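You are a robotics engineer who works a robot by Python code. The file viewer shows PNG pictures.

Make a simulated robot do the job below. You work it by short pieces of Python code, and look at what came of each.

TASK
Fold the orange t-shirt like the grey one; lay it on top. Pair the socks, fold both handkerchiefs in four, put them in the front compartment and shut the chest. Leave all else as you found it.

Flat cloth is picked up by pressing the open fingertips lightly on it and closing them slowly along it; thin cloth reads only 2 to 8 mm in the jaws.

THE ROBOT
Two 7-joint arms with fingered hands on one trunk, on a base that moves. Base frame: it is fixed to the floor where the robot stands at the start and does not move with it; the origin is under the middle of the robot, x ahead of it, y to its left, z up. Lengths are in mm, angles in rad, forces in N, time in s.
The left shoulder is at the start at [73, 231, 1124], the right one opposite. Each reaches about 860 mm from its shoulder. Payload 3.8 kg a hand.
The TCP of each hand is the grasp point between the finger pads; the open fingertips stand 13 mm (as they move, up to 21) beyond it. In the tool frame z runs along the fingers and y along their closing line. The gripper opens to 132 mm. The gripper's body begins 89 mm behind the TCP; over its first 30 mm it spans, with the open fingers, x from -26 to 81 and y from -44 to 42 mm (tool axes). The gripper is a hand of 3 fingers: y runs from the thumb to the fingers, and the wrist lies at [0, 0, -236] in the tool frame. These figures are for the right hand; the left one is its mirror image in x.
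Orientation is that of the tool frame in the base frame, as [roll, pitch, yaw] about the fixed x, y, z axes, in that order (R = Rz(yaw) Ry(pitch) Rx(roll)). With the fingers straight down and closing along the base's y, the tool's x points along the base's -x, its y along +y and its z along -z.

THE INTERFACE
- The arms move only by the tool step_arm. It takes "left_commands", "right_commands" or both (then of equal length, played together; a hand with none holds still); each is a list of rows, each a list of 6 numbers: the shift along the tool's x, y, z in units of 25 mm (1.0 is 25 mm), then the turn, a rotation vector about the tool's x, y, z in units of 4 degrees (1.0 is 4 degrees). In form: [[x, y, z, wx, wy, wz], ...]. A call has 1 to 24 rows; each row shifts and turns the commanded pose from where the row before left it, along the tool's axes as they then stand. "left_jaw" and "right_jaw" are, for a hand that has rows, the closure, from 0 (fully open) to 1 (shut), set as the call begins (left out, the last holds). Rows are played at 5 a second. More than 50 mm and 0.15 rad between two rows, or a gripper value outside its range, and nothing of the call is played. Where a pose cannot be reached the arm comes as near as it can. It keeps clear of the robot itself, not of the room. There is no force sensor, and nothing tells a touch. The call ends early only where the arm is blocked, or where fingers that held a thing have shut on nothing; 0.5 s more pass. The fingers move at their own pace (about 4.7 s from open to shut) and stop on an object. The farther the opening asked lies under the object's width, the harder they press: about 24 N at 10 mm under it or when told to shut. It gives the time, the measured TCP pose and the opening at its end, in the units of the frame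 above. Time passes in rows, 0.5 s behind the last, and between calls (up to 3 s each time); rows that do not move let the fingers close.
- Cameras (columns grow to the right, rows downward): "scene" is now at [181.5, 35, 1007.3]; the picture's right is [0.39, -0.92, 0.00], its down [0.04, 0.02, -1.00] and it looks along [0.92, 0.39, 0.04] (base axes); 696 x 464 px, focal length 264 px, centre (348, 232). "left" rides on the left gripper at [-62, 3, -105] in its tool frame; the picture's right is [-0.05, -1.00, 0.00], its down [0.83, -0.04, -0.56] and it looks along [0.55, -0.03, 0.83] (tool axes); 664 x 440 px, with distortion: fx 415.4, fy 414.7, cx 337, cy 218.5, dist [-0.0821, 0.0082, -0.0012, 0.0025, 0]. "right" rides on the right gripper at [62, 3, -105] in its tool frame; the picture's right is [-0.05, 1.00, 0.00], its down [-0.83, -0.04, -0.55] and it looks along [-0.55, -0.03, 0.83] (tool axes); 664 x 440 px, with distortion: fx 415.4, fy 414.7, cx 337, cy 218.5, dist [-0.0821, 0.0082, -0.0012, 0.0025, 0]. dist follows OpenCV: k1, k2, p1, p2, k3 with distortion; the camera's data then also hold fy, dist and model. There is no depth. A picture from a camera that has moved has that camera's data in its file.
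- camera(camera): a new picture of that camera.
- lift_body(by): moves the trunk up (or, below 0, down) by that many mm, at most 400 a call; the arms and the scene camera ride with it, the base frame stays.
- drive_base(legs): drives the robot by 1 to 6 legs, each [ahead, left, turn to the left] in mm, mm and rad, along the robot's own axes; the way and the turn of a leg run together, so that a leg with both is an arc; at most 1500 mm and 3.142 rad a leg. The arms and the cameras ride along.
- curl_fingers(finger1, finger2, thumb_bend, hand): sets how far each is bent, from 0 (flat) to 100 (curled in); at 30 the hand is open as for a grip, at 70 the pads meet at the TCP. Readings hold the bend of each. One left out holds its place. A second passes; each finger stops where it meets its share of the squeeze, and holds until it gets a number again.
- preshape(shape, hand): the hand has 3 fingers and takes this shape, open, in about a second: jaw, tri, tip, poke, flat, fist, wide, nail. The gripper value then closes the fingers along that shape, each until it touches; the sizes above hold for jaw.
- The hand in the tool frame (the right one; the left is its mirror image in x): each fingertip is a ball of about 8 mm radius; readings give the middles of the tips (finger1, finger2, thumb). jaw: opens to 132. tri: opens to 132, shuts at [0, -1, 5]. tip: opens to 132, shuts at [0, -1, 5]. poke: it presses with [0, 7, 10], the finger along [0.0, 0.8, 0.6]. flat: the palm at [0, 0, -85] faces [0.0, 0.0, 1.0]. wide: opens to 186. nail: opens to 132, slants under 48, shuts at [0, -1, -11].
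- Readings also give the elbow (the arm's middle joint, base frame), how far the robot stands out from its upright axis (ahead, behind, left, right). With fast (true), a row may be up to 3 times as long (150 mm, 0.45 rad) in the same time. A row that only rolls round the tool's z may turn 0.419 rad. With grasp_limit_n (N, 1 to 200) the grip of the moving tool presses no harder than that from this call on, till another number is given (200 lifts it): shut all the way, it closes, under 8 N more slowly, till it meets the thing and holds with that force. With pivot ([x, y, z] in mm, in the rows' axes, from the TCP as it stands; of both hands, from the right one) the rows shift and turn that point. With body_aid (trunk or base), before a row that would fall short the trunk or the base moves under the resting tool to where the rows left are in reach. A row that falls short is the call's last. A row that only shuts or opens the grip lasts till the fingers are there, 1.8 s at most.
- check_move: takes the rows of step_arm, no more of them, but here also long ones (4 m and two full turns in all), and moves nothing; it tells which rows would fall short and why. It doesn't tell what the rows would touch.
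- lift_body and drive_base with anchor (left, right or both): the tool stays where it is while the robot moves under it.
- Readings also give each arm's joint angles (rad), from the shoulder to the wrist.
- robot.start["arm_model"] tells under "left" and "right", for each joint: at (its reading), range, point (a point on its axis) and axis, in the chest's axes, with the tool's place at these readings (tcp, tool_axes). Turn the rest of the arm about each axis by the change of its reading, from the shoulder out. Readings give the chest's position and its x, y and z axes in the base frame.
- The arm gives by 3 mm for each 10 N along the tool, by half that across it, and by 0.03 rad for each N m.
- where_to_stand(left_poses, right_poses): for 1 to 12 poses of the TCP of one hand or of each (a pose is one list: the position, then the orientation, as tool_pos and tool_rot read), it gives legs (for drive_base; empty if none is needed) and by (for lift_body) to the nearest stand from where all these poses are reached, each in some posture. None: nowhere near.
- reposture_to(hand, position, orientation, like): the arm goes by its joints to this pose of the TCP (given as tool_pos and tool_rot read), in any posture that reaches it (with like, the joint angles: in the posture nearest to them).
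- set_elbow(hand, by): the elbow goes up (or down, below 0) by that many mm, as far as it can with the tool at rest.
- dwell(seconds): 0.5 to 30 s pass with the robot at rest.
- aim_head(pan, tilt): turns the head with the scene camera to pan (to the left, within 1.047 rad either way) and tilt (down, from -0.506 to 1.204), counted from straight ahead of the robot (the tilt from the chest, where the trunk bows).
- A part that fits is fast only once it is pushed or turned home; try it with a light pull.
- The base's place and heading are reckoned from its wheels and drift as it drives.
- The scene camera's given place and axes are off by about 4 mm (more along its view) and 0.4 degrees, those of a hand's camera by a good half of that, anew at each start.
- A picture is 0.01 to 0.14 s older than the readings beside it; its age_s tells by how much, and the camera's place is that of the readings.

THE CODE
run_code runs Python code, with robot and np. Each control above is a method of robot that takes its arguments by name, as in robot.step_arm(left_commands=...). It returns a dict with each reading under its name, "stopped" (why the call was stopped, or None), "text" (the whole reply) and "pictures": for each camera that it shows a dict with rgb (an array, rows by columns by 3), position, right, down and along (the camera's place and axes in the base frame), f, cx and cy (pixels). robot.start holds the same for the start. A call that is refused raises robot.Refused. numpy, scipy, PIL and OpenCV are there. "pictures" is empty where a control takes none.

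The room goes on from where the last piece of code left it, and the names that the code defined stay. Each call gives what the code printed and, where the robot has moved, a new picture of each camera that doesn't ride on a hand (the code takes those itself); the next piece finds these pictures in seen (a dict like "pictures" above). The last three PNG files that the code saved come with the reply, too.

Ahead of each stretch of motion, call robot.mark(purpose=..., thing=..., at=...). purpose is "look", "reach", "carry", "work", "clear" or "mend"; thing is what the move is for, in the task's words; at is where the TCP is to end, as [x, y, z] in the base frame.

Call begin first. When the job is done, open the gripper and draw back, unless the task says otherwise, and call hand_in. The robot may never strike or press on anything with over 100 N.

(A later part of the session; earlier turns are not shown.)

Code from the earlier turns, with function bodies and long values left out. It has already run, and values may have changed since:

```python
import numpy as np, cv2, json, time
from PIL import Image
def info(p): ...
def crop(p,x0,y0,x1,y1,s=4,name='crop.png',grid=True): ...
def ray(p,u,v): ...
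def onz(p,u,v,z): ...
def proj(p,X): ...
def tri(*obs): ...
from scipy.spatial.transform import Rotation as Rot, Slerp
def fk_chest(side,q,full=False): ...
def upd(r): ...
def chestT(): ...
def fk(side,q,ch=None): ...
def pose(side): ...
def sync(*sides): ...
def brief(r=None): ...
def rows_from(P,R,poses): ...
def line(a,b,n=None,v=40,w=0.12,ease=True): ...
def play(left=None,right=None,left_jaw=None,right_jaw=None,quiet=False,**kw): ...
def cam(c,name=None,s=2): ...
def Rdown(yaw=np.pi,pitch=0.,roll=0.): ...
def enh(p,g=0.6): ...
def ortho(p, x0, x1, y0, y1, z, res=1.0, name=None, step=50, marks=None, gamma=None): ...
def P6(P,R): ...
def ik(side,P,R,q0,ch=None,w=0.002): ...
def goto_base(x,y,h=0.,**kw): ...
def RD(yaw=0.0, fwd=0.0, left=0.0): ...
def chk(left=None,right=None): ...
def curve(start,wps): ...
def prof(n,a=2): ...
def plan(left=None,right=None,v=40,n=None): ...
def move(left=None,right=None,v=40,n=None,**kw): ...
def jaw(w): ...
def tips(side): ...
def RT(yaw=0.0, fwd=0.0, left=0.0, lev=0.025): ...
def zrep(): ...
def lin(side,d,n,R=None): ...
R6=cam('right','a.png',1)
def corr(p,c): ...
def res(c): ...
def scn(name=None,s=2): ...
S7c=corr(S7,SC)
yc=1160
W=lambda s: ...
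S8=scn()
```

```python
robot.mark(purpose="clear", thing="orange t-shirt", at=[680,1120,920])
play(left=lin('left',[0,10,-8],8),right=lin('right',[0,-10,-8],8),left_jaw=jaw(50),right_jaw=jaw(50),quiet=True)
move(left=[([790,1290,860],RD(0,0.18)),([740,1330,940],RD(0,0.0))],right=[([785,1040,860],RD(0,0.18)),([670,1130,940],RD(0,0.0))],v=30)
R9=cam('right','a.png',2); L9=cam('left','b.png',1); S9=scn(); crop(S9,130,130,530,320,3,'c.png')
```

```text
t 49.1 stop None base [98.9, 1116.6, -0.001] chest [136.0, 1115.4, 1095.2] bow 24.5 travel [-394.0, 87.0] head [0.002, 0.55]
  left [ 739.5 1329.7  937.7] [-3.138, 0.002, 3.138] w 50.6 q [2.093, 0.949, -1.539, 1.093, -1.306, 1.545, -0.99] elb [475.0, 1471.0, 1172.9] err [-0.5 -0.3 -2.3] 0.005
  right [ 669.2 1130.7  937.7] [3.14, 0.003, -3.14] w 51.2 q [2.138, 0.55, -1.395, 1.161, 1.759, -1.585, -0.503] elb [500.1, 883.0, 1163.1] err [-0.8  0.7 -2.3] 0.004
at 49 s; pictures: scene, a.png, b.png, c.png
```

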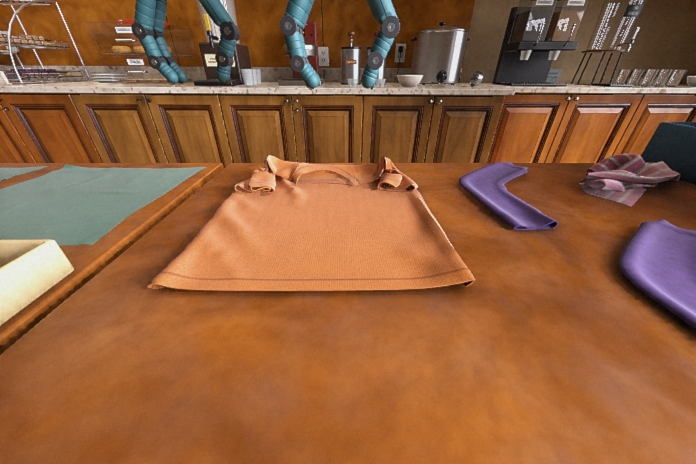

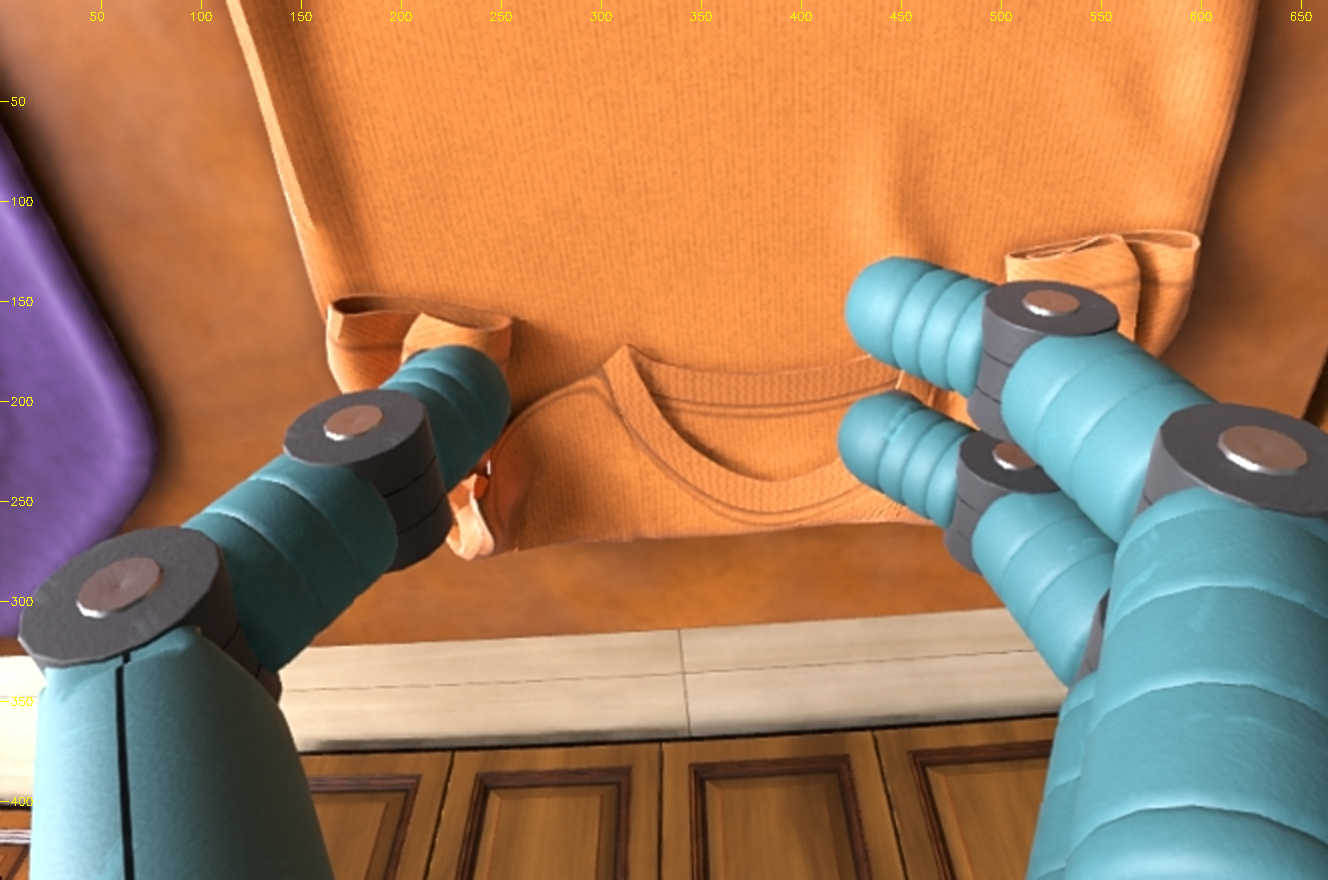

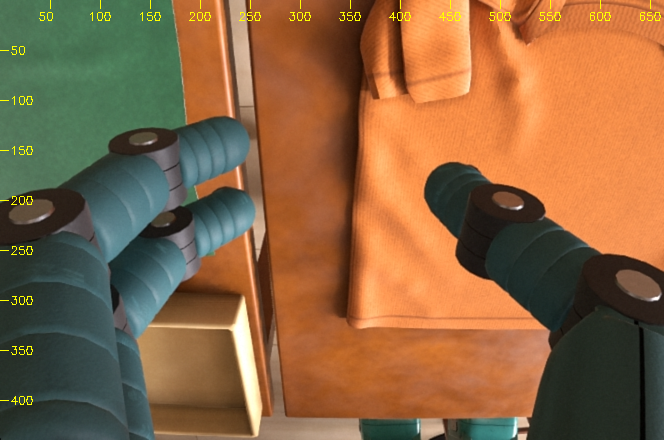

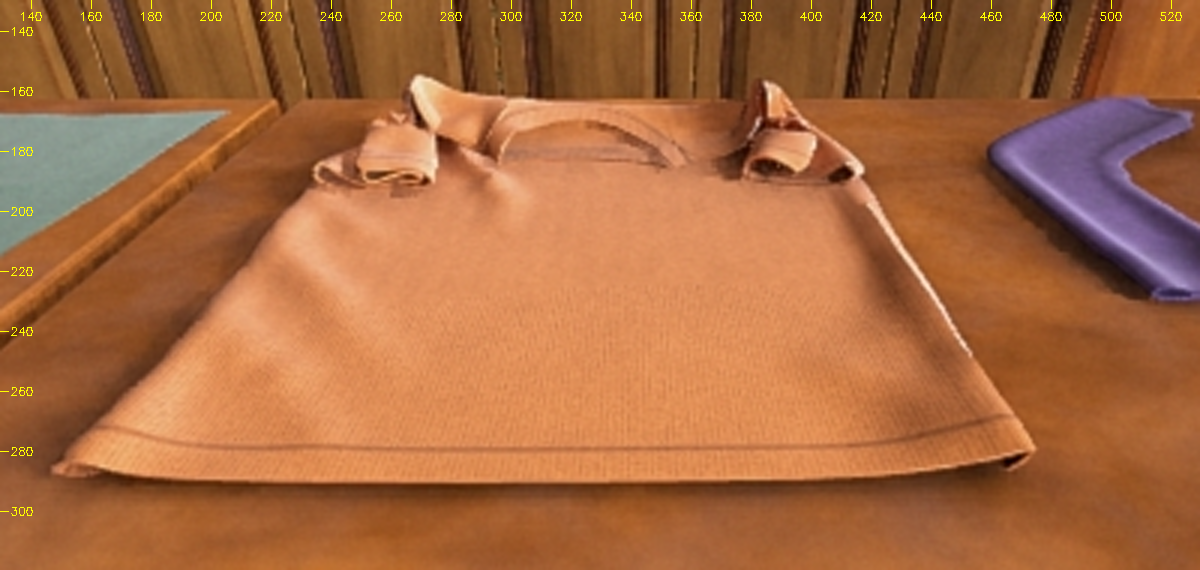

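```python
print('collar tip R',tri((R9,313,172),(S9,358,185)),'collar tip L',tri((L9,526,45),(S9,295,184)))
print('back neck mid',tri((R9,382,186),(S9,327,183)),'front neck',tri((R9,380,239),(S9,325,170)))
print('ridge R',tri((R9,236,272),(S9,386,157)))
print('sleeve R inner',tri((R9,256,159),(S9,378,188)),'outer',tri((R9,164,152),(S9,417,187)))
print('sleeve L inner',tri((R9,503,128),(S9,275,189),(L9,470,94)),'outer',tri((R9,599,118),(S9,234,189),(L9,375,98)))
print('hem L',tri((L9,347,325),(S9,148,286)))
ortho(R9,560,950,900,1400,768,0.5,'a.png'); ortho(S9,400,950,900,1420,764,0.6,'b.png');
```

```text
collar tip R (array([ 748.84, 1104.79,  767.65]), [5.0, 5.0]) collar tip L (array([ 756.41, 1211.7 ,  767.17]), [2.9, 2.9])
back neck mid (array([ 764.6 , 1159.01,  765.28]), [2.3, 2.3]) front neck (array([ 807.06, 1161.38,  775.75]), [2.2, 2.2])
ridge R (array([ 815.6 , 1045.2 ,  799.93]), [0.4, 0.4])
sleeve R inner (array([ 735.87, 1067.01,  767.62]), [1.9, 1.9]) outer (array([ 723.12, 1002.92,  774.89]), [2.3, 2.3])
sleeve L inner (array([ 721.72, 1242.01,  770.31]), [3.9, 0.4, 3.7]) outer (array([ 715.23, 1307.04,  772.87]), [4.3, 1.8, 5.9])
hem L (array([ 490.6, 1307.5,  763.6]), [1.3, 1.3])
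at 49 s; pictures: a.png, b.png
```

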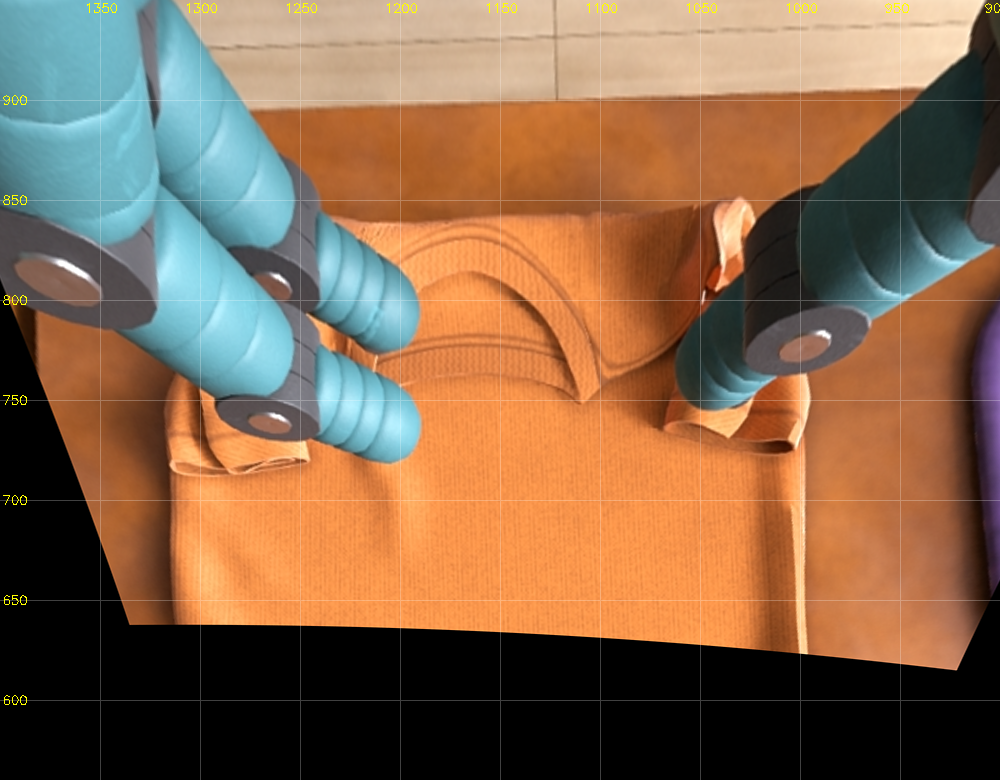

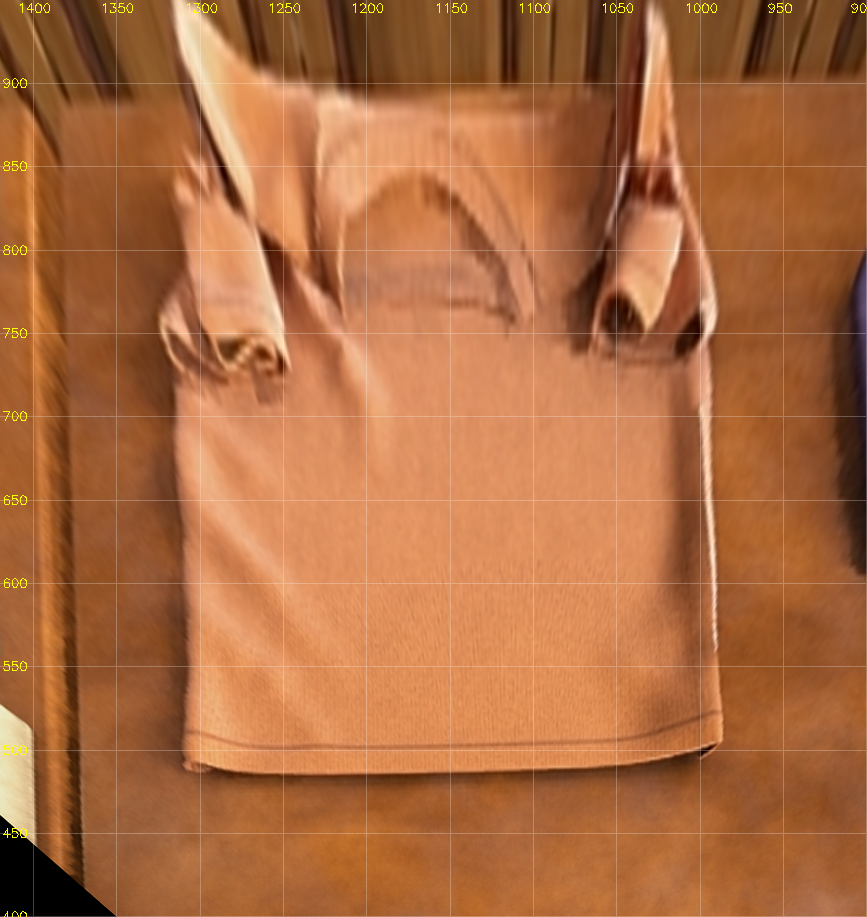

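```python
robot.mark(purpose="reach", thing="orange t-shirt", at=[512,1022,775])
LW=[([560,1290,850],RT()),([510,1283,800],RT()),([510,1283,778],RT())]
RW=[([560,1045,850],RT()),([515,1022,800],RT()),([515,1022,778],RT())]
chk(left=LW+[([395,1292,775],RT())],right=RW+[([398,1016,775],RT())])
move(left=LW,right=RW,v=35,left_jaw=jaw(26),right_jaw=jaw(26),quiet=True); zrep()
move(left=[([510,1283,774.5],RT())],right=[([515,1022,775],RT())],quiet=True); zrep()
R10=cam('right','a.png',1); L10=cam('left','b.png',1)
```

```text
left hand would fall short: row 4 (row 4: joint 4 at its end (1 is at the shoulder); short by 7.0 mm and 0.0 rad; another posture of the arm reaches the last pose; with body_aid the robot looks for a place from which the rows are in reach)
    left cmd z 778.0 meas [ 509.2 1282.5  775.9] err [-0.8 -0.5 -2.1] tips z [771.09 771.11 771.49] w 25.6 bend [62.0, 62.0, 62.0]
    right cmd z 778.0 meas [ 513.9 1021.4  775.4] err [-1.1 -0.6 -2.6] tips z [771.74 770.4  770.16] w 27.2 bend [62.0, 62.0, 62.0]
    left cmd z 774.5 meas [ 509.  1281.9  774.4] err [-1.  -1.1 -0.1] tips z [769.57 769.58 770.01] w 25.9 bend [62.0, 62.0, 62.0]
    right cmd z 775.0 meas [ 514.  1021.5  774.8] err [-1.  -0.5 -0.2] tips z [771.14 769.8  769.56] w 27.2 bend [62.0, 62.0, 62.0]
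at 52 s; pictures: scene, a.png, b.png
```

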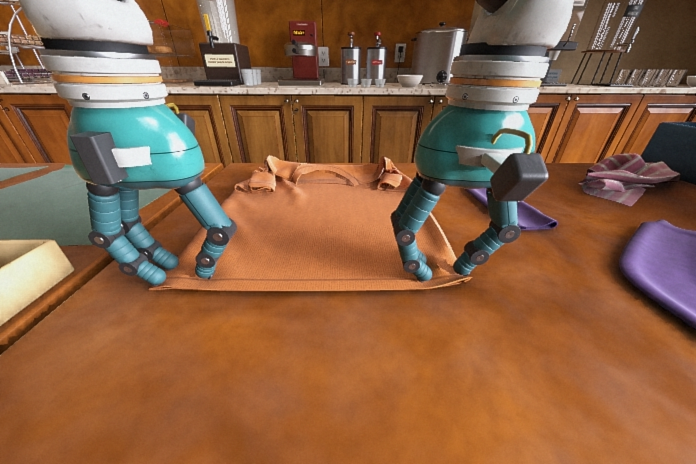

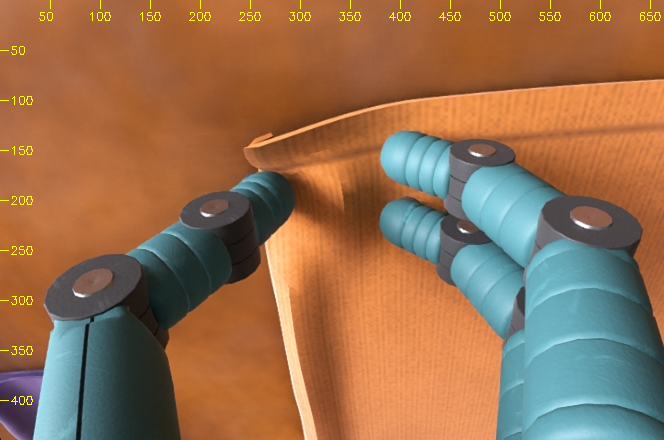

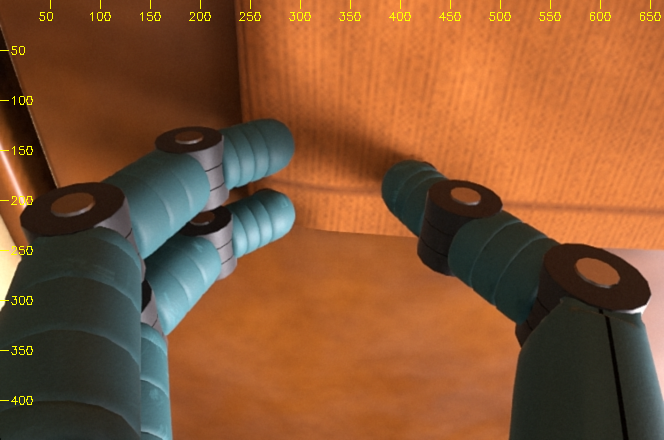

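```python
robot.mark(purpose="work", thing="orange t-shirt", at=[415,1014,775])
move(left=[([410,1290,774.5],RT())],right=[([415,1014,775],RT())],v=14,quiet=True); zrep()
S10=scn(); ortho(S10,330,950,900,1420,764,0.6,'a.png');
```

```text
left cmd z 774.5 meas [ 410.  1289.3  774.6] err [ 0.  -0.7  0.1] tips z [769.7  769.67 769.79] w 26.9 bend [62.0, 62.0, 62.0]
    right cmd z 775.0 meas [ 415.9 1014.6  775.5] err [0.9 0.6 0.5] tips z [770.1  770.54 770.26] w 25.9 bend [62.0, 62.0, 62.0]
at 55 s; pictures: scene, a.png
```

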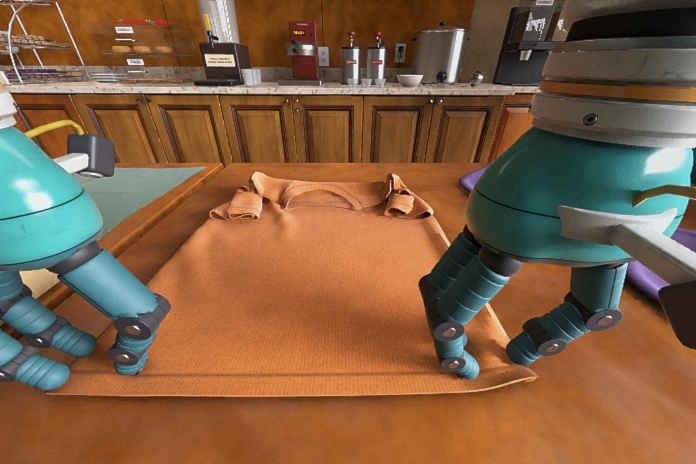

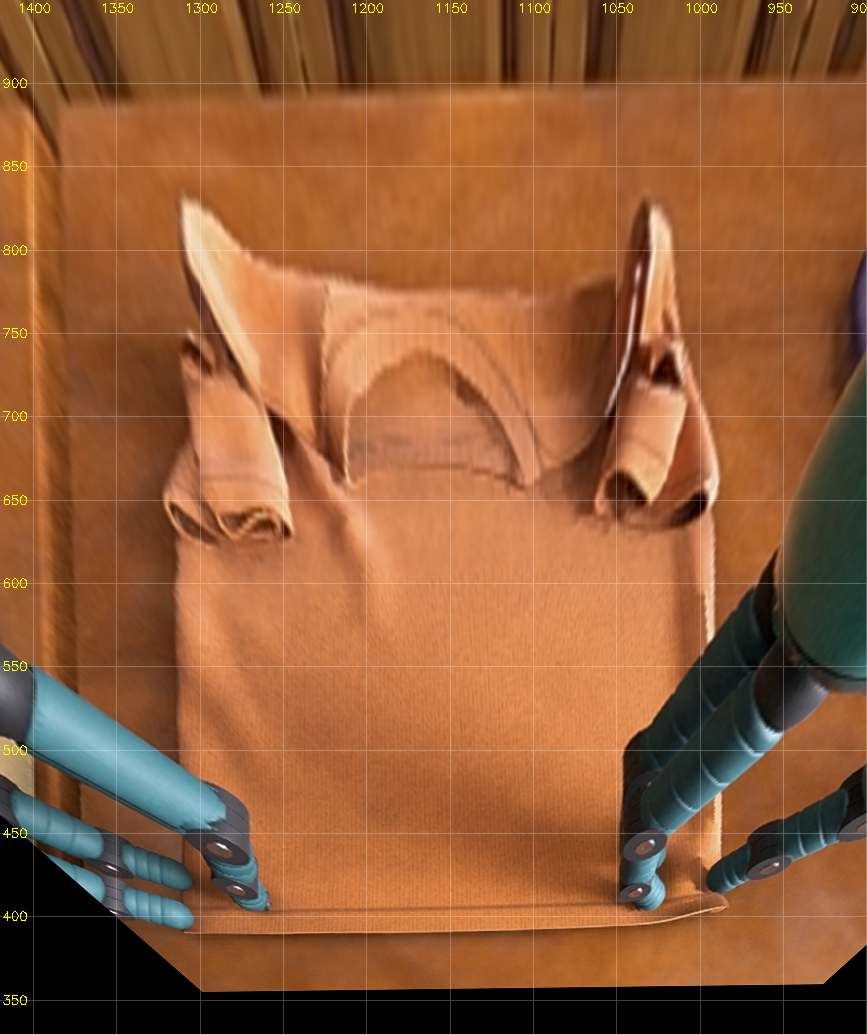

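```python
def tipset(w): h=8+w/2; return np.array([[12,h,5.5],[-12,h,5.5],[0,-h,3.8]])
def touch(xy,w,zc=770.,yaw=0.,fwd=0.,left=0.):
    # pose with thumb and lowest finger level, tip centres at height zc, pinch middle over xy
    R0=RD(yaw,fwd,left); T=tipset(w)
    best=min(np.linspace(-0.7,0.7,1401),key=lambda a:abs((lambda z:min(z[:2])-z[2])((R0@Rot.from_rotvec([a,0,0]).as_matrix()@T.T)[2])))
    R=R0@Rot.from_rotvec([best,0,0]).as_matrix(); W=(R@T.T).T; lo=W[np.argmin(W[:2,2])] if abs(W[0,2]-W[1,2])>1.5 else W[:2].mean(0)
    mid=(lo+W[2])/2
    return np.array([xy[0],xy[1],zc])-mid,R
def up(p,dz,dx=0,dy=0): return (p[0]+np.array([dx,dy,dz]),p[1])
a=touch((674,1160),56,771.5+1.0,fwd=0.25); b=touch((805,1160),56,771.5+1.0,fwd=0.25); pin=touch((500,1090),26,770)
LW=[([420,1288,830],RT()),([600,1200,850],RD(0,0.2)),up(a,25),up(a,4)]
RW=[([420,1016,800],RT()),up(pin,35,-20,-20),up(pin,15),up(pin,0)]
chk(left=LW+[b],right=RW+[pin]); print(a[0],pin[0])
robot.mark(purpose="reach", thing="orange t-shirt", at=a[0].tolist())
move(left=LW,right=RW,v=32,left_jaw=jaw(56),quiet=True); zrep()
L11=cam('left','a.png',1); R11=cam('right','b.png',1)
```

```text
every row is in reach
[ 678.67 1159.69  778.48] [ 500.   1089.81  774.65]
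    left cmd z 782.5 meas [ 677.5 1159.4  779.9] err [-1.2 -0.3 -2.6] tips z [780.21 774.64 774.37] w 56.0 bend [53.0, 53.0, 53.0]
    right cmd z 774.6 meas [ 499.4 1089.4  775.1] err [-0.6 -0.4  0.5] tips z [771.3  770.35 769.6 ] w 27.2 bend [62.0, 62.0, 62.0]
at 59 s; pictures: scene, a.png, b.png
```

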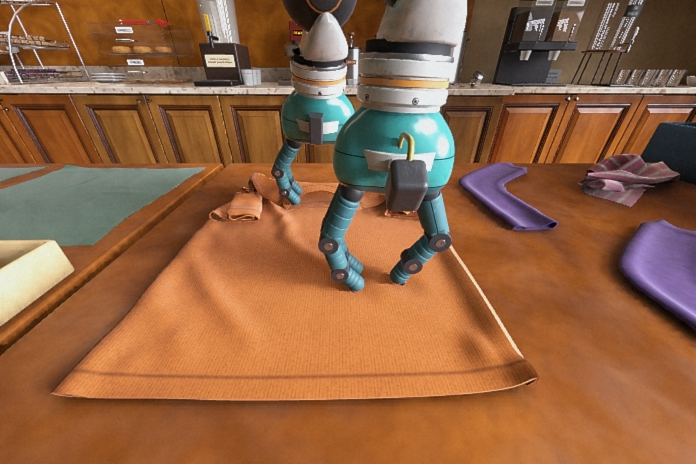

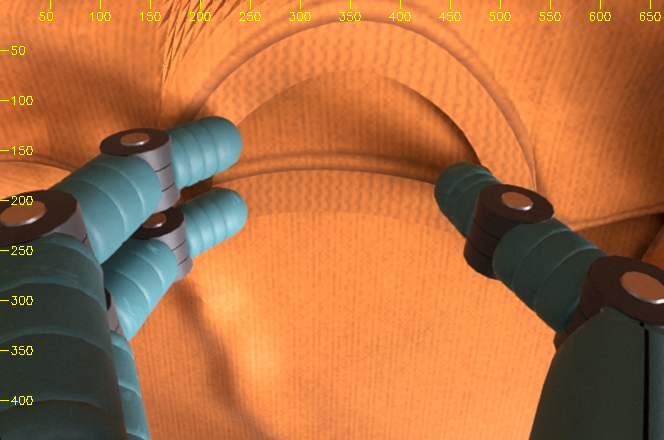

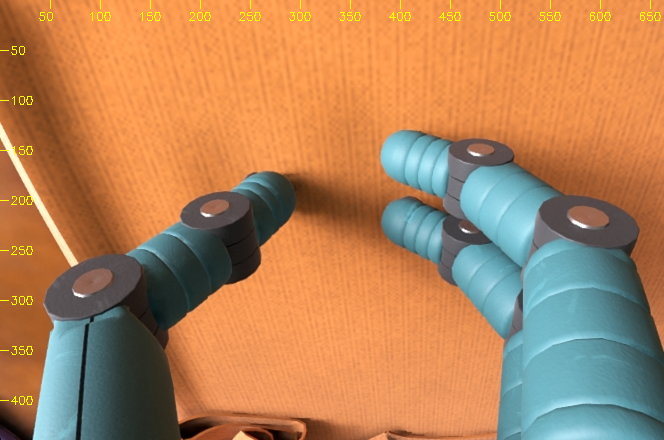

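```python
robot.mark(purpose="work", thing="orange t-shirt", at=b[0].tolist())
move(left=[up(a,0.3)],quiet=True); zrep()
move(left=[up(a,0.3,70)],v=10,quiet=True); zrep()
L12=cam('left','a.png',1); S12=scn(); crop(S12,180,130,460,260,4,'b.png')
```

```text
left cmd z 778.8 meas [ 677.7 1159.1  776.6] err [-1.  -0.6 -2.2] tips z [776.84 771.27 770.18] w 56.0 bend [53.0, 53.0, 53.0]
    right cmd z 774.6 meas [ 499.4 1089.6  775.3] err [-0.6 -0.2  0.7] tips z [771.48 770.57 769.8 ] w 26.6 bend [62.0, 62.0, 62.0]
    left cmd z 778.8 meas [ 747.6 1159.4  776.5] err [-1.1 -0.3 -2.3] tips z [776.74 771.17 770.08] w 56.0 bend [53.0, 53.0, 53.0]
    right cmd z 774.6 meas [ 499.4 1089.9  775.6] err [-0.6  0.1  1. ] tips z [771.76 770.85 770.12] w 25.9 bend [62.0, 62.0, 62.0]
at 62 s; pictures: scene, a.png, b.png
```

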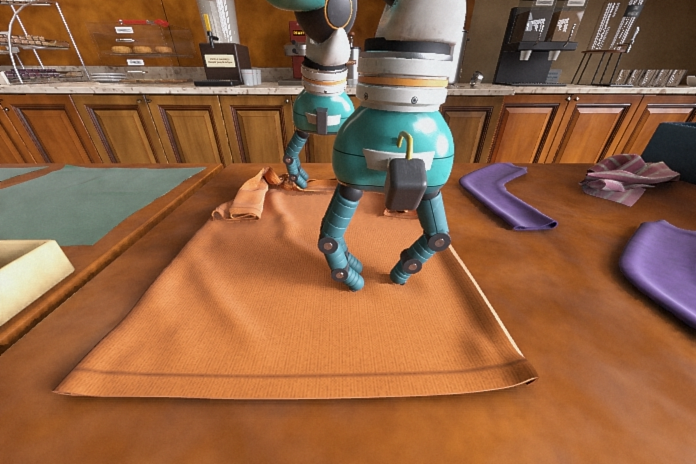

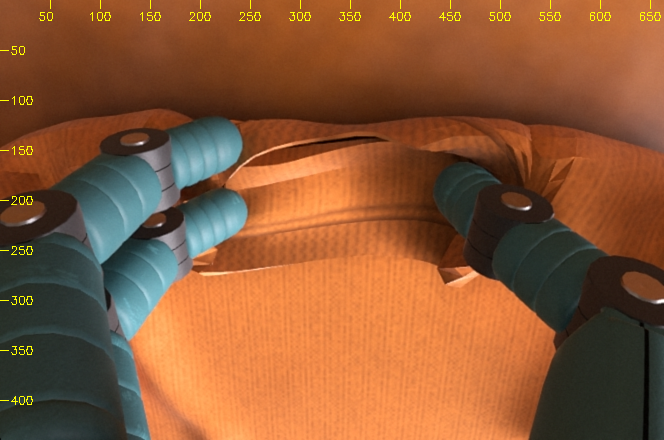

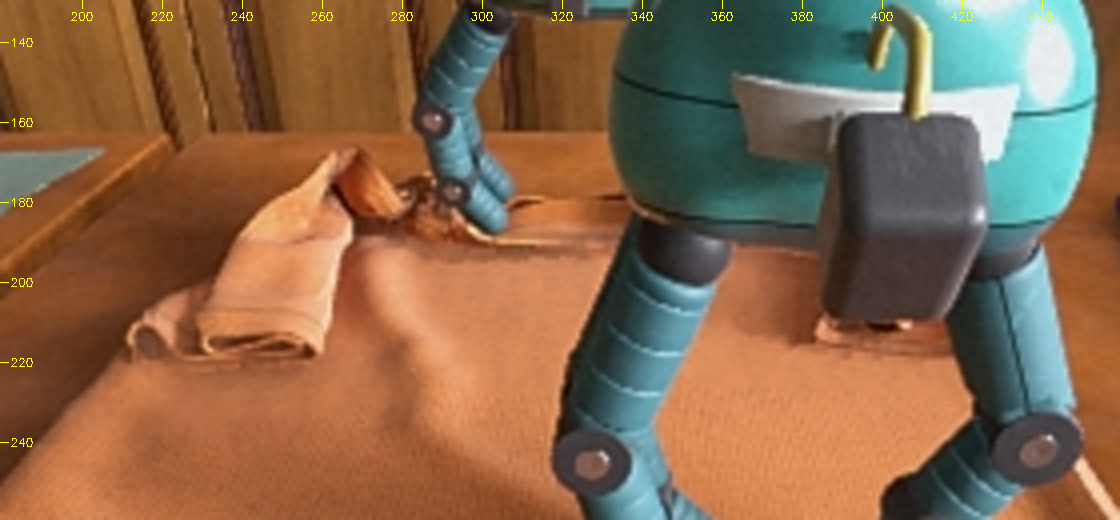

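```python
c=touch((822,1160),56,772.0,fwd=0.3)
chk(left=[c])
move(left=[up(a,-0.6,80),c],v=10,quiet=True); zrep()
L12=cam('left','a.png',1); S12=scn(); crop(S12,180,130,460,260,4,'b.png')
```

```text
every row is in reach
    left cmd z 778.2 meas [ 825.1 1158.6  775.6] err [-1.3 -1.1 -2.6] tips z [776.65 769.97 768.97] w 56.3 bend [53.0, 53.0, 53.0]
    right cmd z 774.6 meas [ 499.3 1090.1  775.8] err [-0.7  0.3  1.2] tips z [771.98 771.07 770.3 ] w 26.2 bend [62.0, 62.0, 62.0]
at 64 s; pictures: scene, a.png, b.png
```

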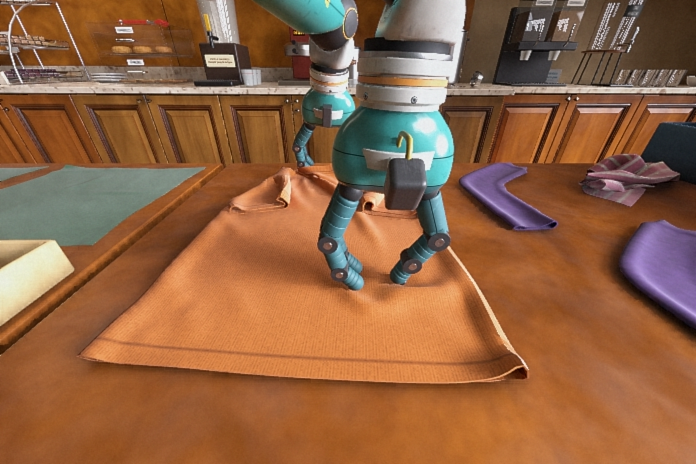

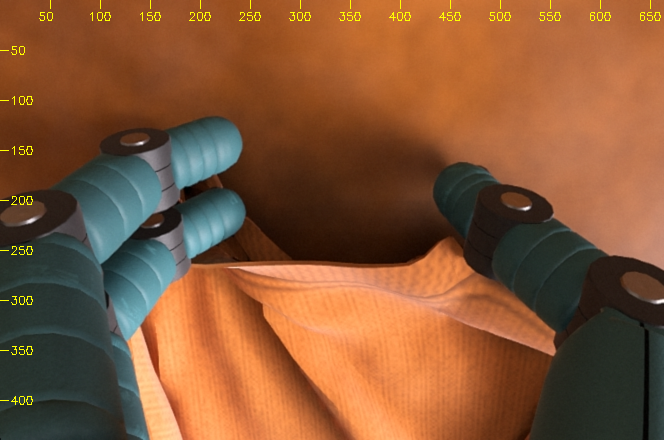

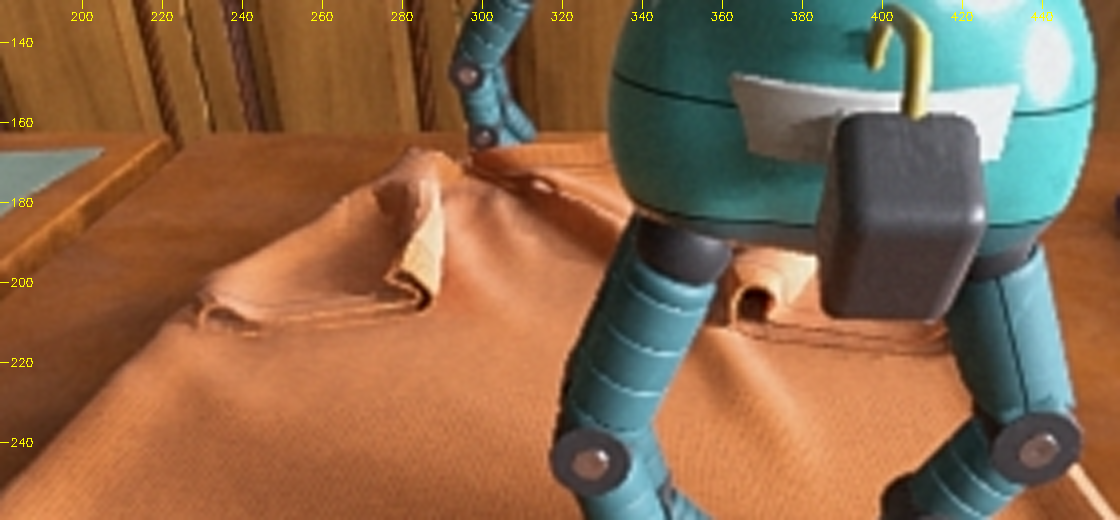

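```python
robot.mark(purpose="clear", thing="orange t-shirt", at=[560,1100,1000])
move(left=[([830,1160,830],RD(0,0.3)),([760,1330,950],RD(0,0.0))],right=[([500,1090,830],RT()),([560,1100,1000],RD(0,0.0))],v=32)
R13=cam('right','a.png',2); L13=cam('left'); S13=scn(); ortho(S13,330,950,900,1420,764,0.6,'b.png'); crop(S13,160,140,500,300,4,'c.png')
```

```text
t 66.9 stop None base [98.9, 1116.6, -0.001] chest [136.1, 1115.2, 1094.8] bow 24.5 travel [-394.0, 87.0] head [0.002, 0.55]
  left [ 759.6 1329.2  947.3] [3.142, -0.003, 3.138] w 56.3 q [2.217, 0.855, -1.81, 0.909, -1.096, 1.487, -1.119] elb [481.9, 1435.8, 1196.0] err [-0.4 -0.8 -2.7] 0.005
  right [ 558.9 1100.1  998.2] [3.14, 0.002, -3.14] w 26.2 q [2.199, 0.794, -1.286, 1.702, 1.869, -1.649, -0.162] elb [483.0, 812.0, 1202.0] err [-1.1  0.1 -1.8] 0.003
at 67 s; pictures: scene, a.png, b.png, c.png
```

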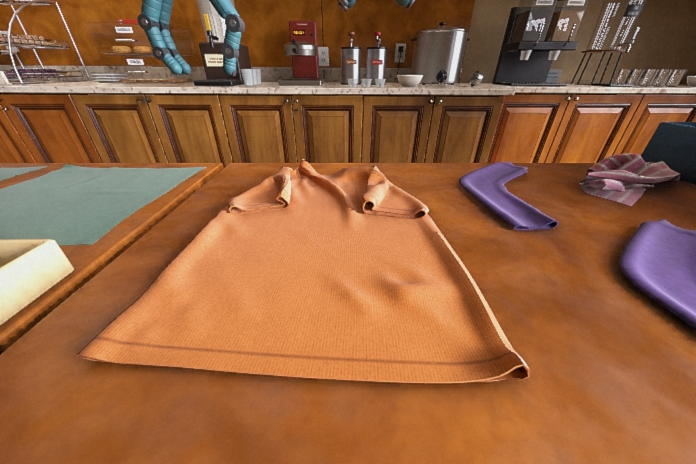

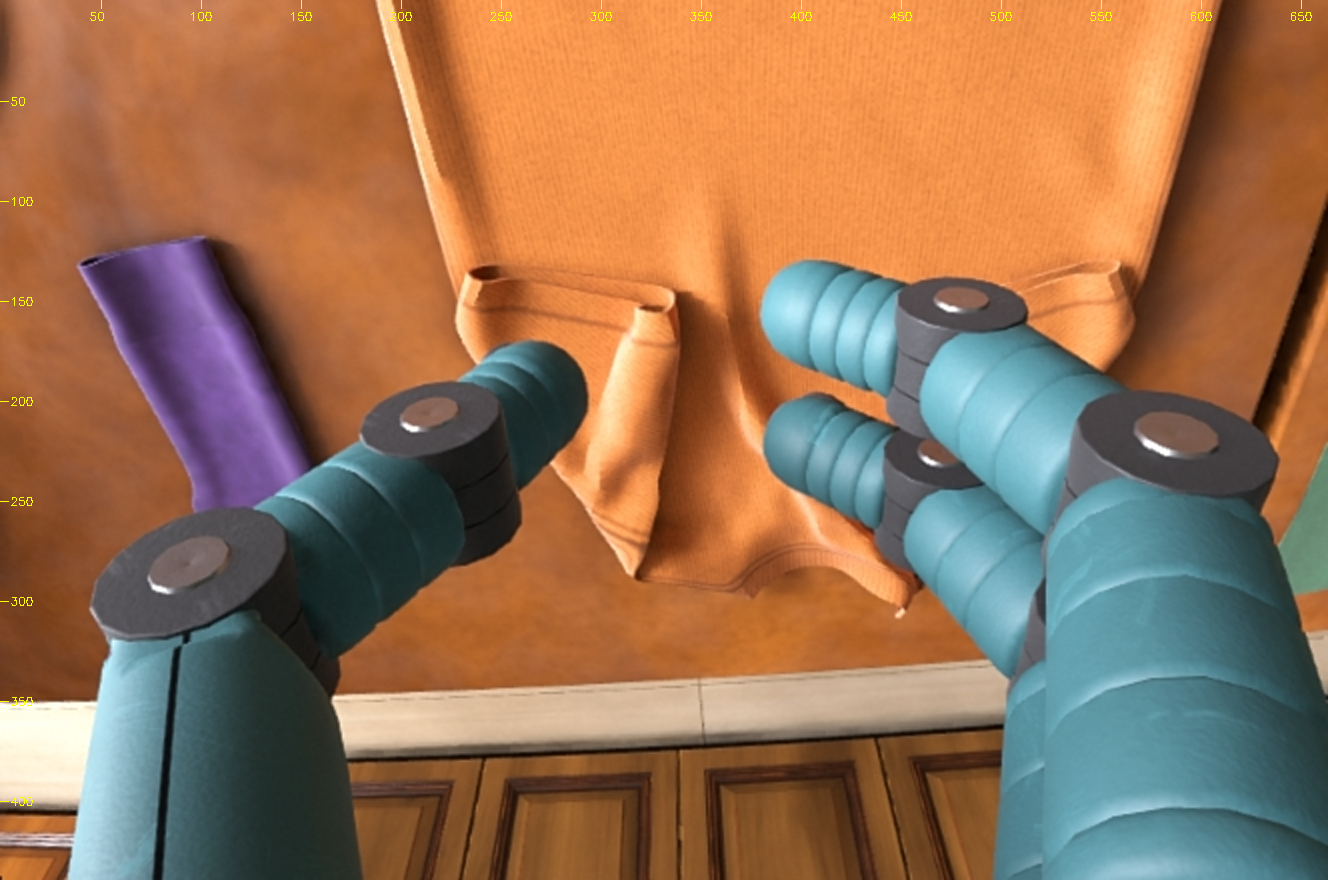

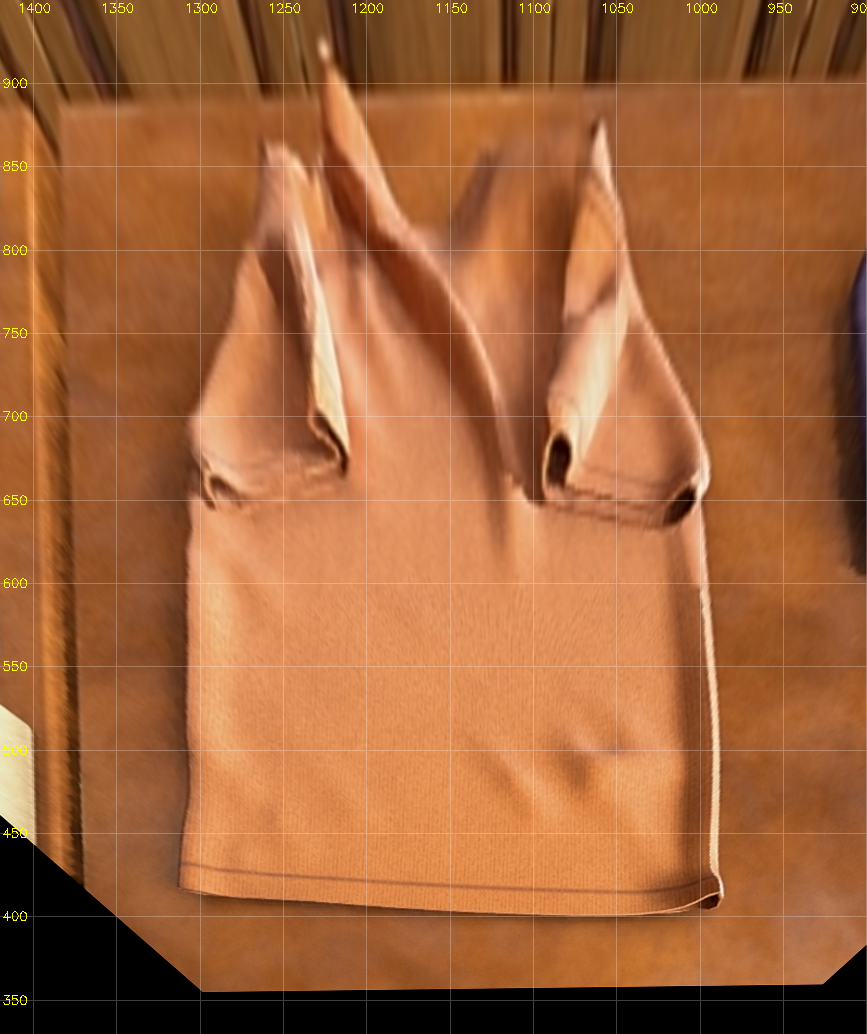

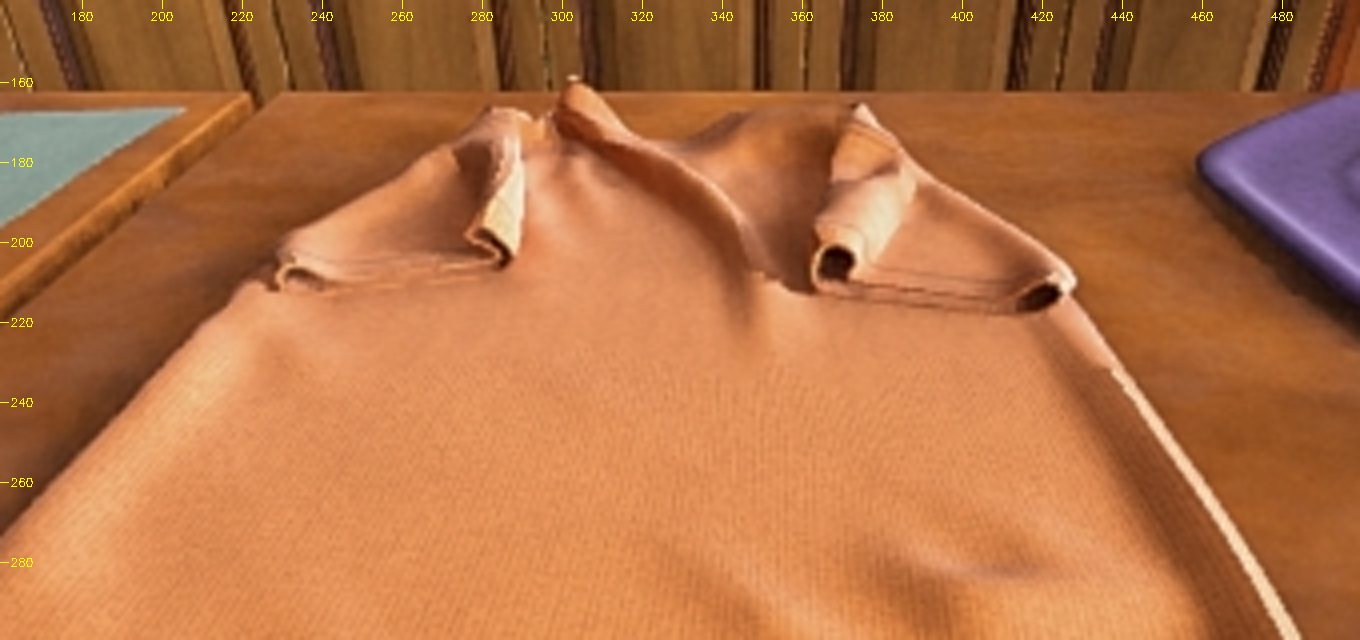

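```python
print('collar L',tri((R13,449,307),(S13,303,159)),'collar R',tri((R13,376,298),(S13,347,167)),'shoulder R',tri((R13,318,288),(S13,375,166)))
print('cuff R out',tri((R13,234,135),(S13,425,212)),'cuff R in',tri((R13,336,146),(S13,364,210)),'cuff L out',tri((R13,558,131),(S13,229,210)))
ortho(R13,520,920,940,1380,768,0.45,'a.png'); ortho(L13,330,800,1050,1400,764,0.5,'b.png'); crop(S13,440,300,560,400,6,'c.png')
```

```text
collar L (array([ 824.97, 1207.67,  791.43]), [0.7, 0.7]) collar R (array([ 819.15, 1125.3 ,  778.57]), [4.8, 4.8]) shoulder R (array([ 791.55, 1068.51,  789.33]), [1.1, 1.1])
cuff R out (array([ 625.7 , 1011.03,  777.95]), [0.1, 0.1]) cuff R in (array([ 643.33, 1094.69,  771.17]), [1.1, 1.1]) cuff L out (array([ 637.61, 1286.83,  771.71]), [0.2, 0.2])
at 67 s; pictures: a.png, b.png, c.png
```

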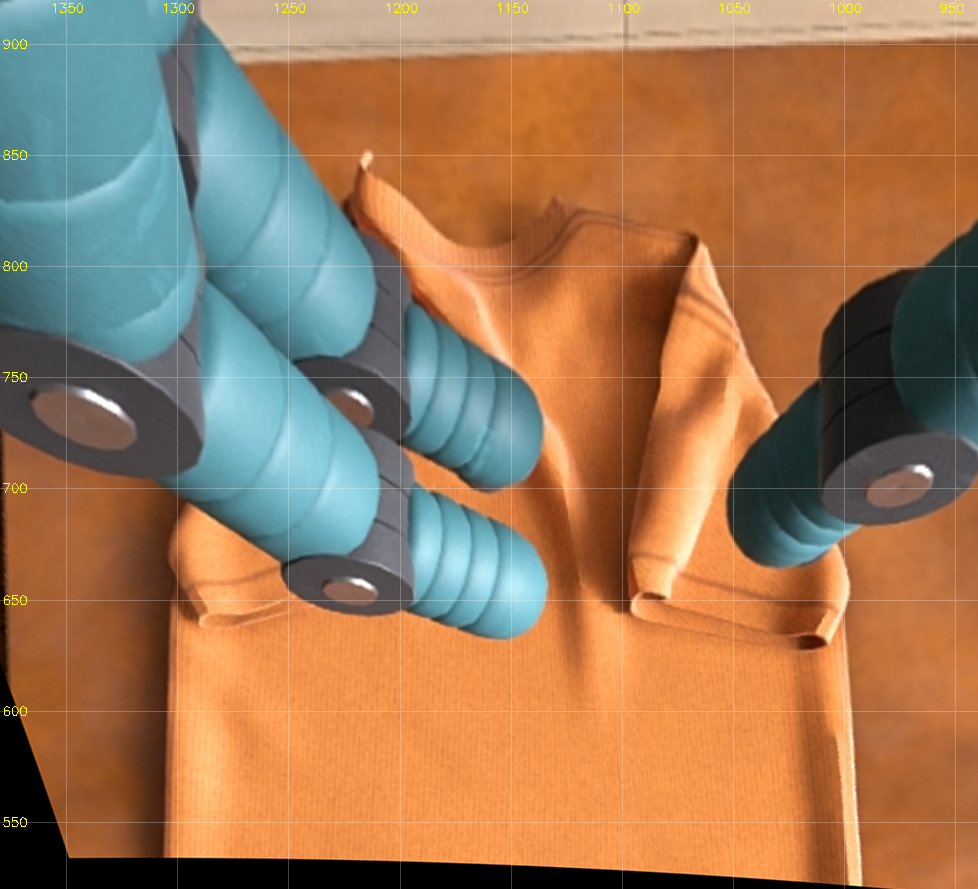

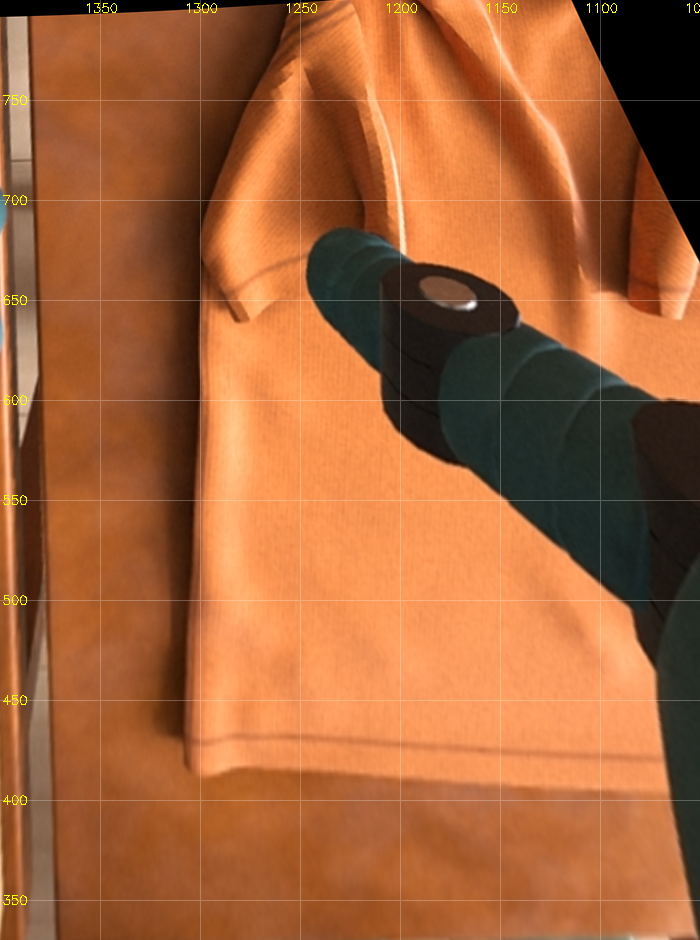

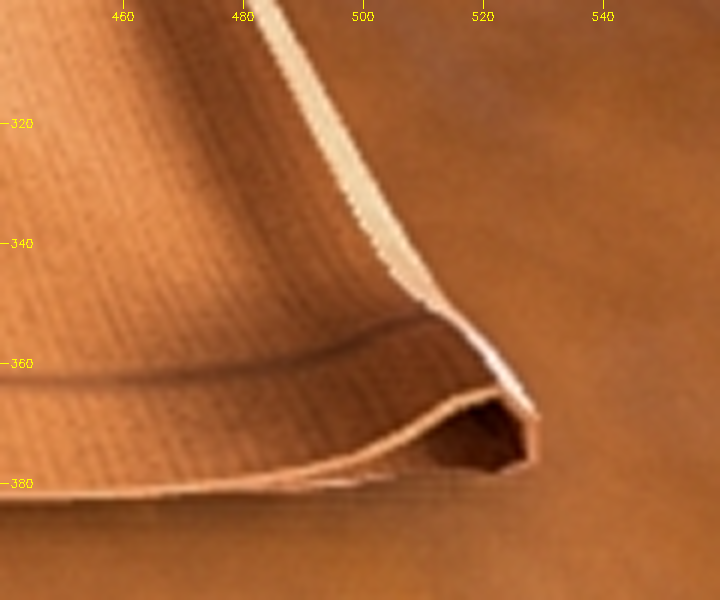

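```python
def touch(xy,w,zc=770.,yaw=0.,fwd=0.,left=0.,dth=0.):
    # thumb centre dth higher than the lowest finger; mean height zc; pinch middle over xy
    R0=RD(yaw,fwd,left); T=tipset(w); A=np.linspace(-0.7,0.7,1401)
    Z=np.einsum('j,ajk,tk->at',R0[2],Rot.from_rotvec(A[:,None]*np.array([1.,0,0])).as_matrix(),T)
    best=A[np.argmin(abs(Z[:,:2].min(1)+dth-Z[:,2]))]
    R=R0@Rot.from_rotvec([best,0,0]).as_matrix(); W=(R@T.T).T; lo=W[np.argmin(W[:2,2])] if abs(W[0,2]-W[1,2])>1.5 else W[:2].mean(0)
    return np.array([xy[0],xy[1],zc])-(lo+W[2])/2,R
gR=touch((428,990+12),32,769.3,dth=-1.5); gL=touch((660,999+15),40,769.8,dth=-2.5)
def foldpath(g,w,travel,hmax,hend,lean,d):
    # after closing (hand has moved w/2 along d): arc over to the far side of the fold
    d=np.array([d[0],d[1],0.]); P0=g[0]+d*w/2; ax=np.cross(d,[0,0,-1.])*1.0; out=[]
    for t,h in ((0.12,0.55),(0.35,0.92),(0.6,1.0),(0.82,0.5+0.5*hend/hmax),(1.0,hend/hmax)):
        out.append((P0+d*travel*t+np.array([0,0,h*hmax]),Rot.from_rotvec(np.cross([0,0,1.],d)*lean*t).as_matrix()@g[1]))
    return out
fR=foldpath(gR,32,86,34,14,0.35,(0,1)); fL=foldpath(gL,40,80,36,20,0.35,(0,1))
print(gR[0],gL[0],fR[-1][0],fL[-1][0],fR[-1][1][:,2])
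chk(left=[([700,1100,880],RT()),up(gL,40),gL]+fL,right=[([450,1010,860],RT()),up(gR,40),gR]+fR)
```

```text
[ 428.   1001.69  773.94] [ 660.   1013.65  774.44] [ 428.   1103.69  787.94] [ 660.   1113.65  794.44] [ 0.   -0.28 -0.96]
every row is in reach
at 67 s; pictures: scene
```

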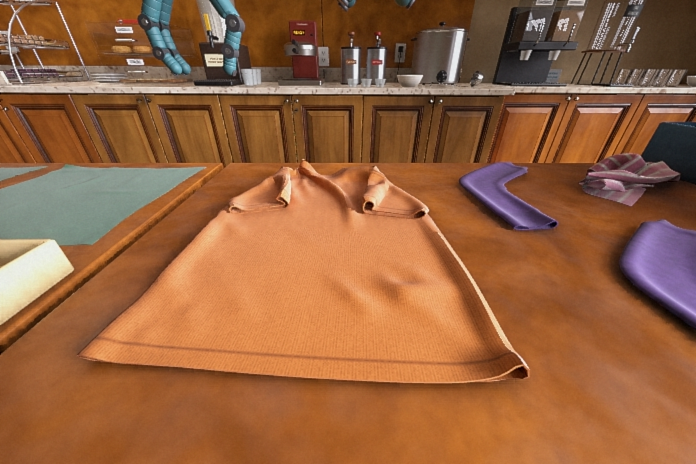

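```python
def check_tips(side,g,w,z=764,name='a.png',p=None,size=90):
    p=p or cam(side); T=[g[0]+g[1]@t for t in tipset(w)]
    ortho(p,g[0][0]-size,g[0][0]+size,g[0][1]-size,g[0][1]+size,z,0.3,None)
    im=ortho(p,g[0][0]-size,g[0][0]+size,g[0][1]-size,g[0][1]+size,z,0.3,name,step=20)
    im=np.array(Image.open(name))
    for t in T: cv2.circle(im,(int((g[0][1]+size-t[1])/0.3),int((g[0][0]+size-t[0])/0.3)),int(8/0.3),(255,0,255),1)
    Image.fromarray(im).save(name); return p
robot.mark(purpose="reach", thing="orange t-shirt", at=gR[0].tolist())
move(left=[([720,1170,910],RT()),up(gL,80,0,15),up(gL,45)],right=[([460,1020,880],RT()),up(gR,45)],left_jaw=jaw(40),right_jaw=jaw(32),v=36)
R14=check_tips('right',gR,32,766,'a.png'); L14=check_tips('left',gL,40,770,'b.png')
```

```text
t 70.0 stop None base [98.9, 1116.6, -0.001] chest [136.2, 1115.2, 1094.5] bow 24.6 travel [-394.0, 87.0] head [0.002, 0.55]
  left [ 659.  1013.   817.5] [3.07, -0.005, 3.141] w 40.6 q [2.169, 0.154, -1.817, 0.784, -1.133, 1.344, -0.564] elb [481.9, 1225.0, 1126.0] err [-1.  -0.7 -1.9] 0.006
  right [ 426.9 1001.6  816.2] [3.074, -0.002, -3.138] w 31.7 q [1.812, 1.108, -1.463, 2.431, 1.428, -1.312, 0.162] elb [446.2, 692.9, 1112.3] err [-1.1 -0.1 -2.7] 0.004
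at 70 s; pictures: scene, a.png, b.png
```

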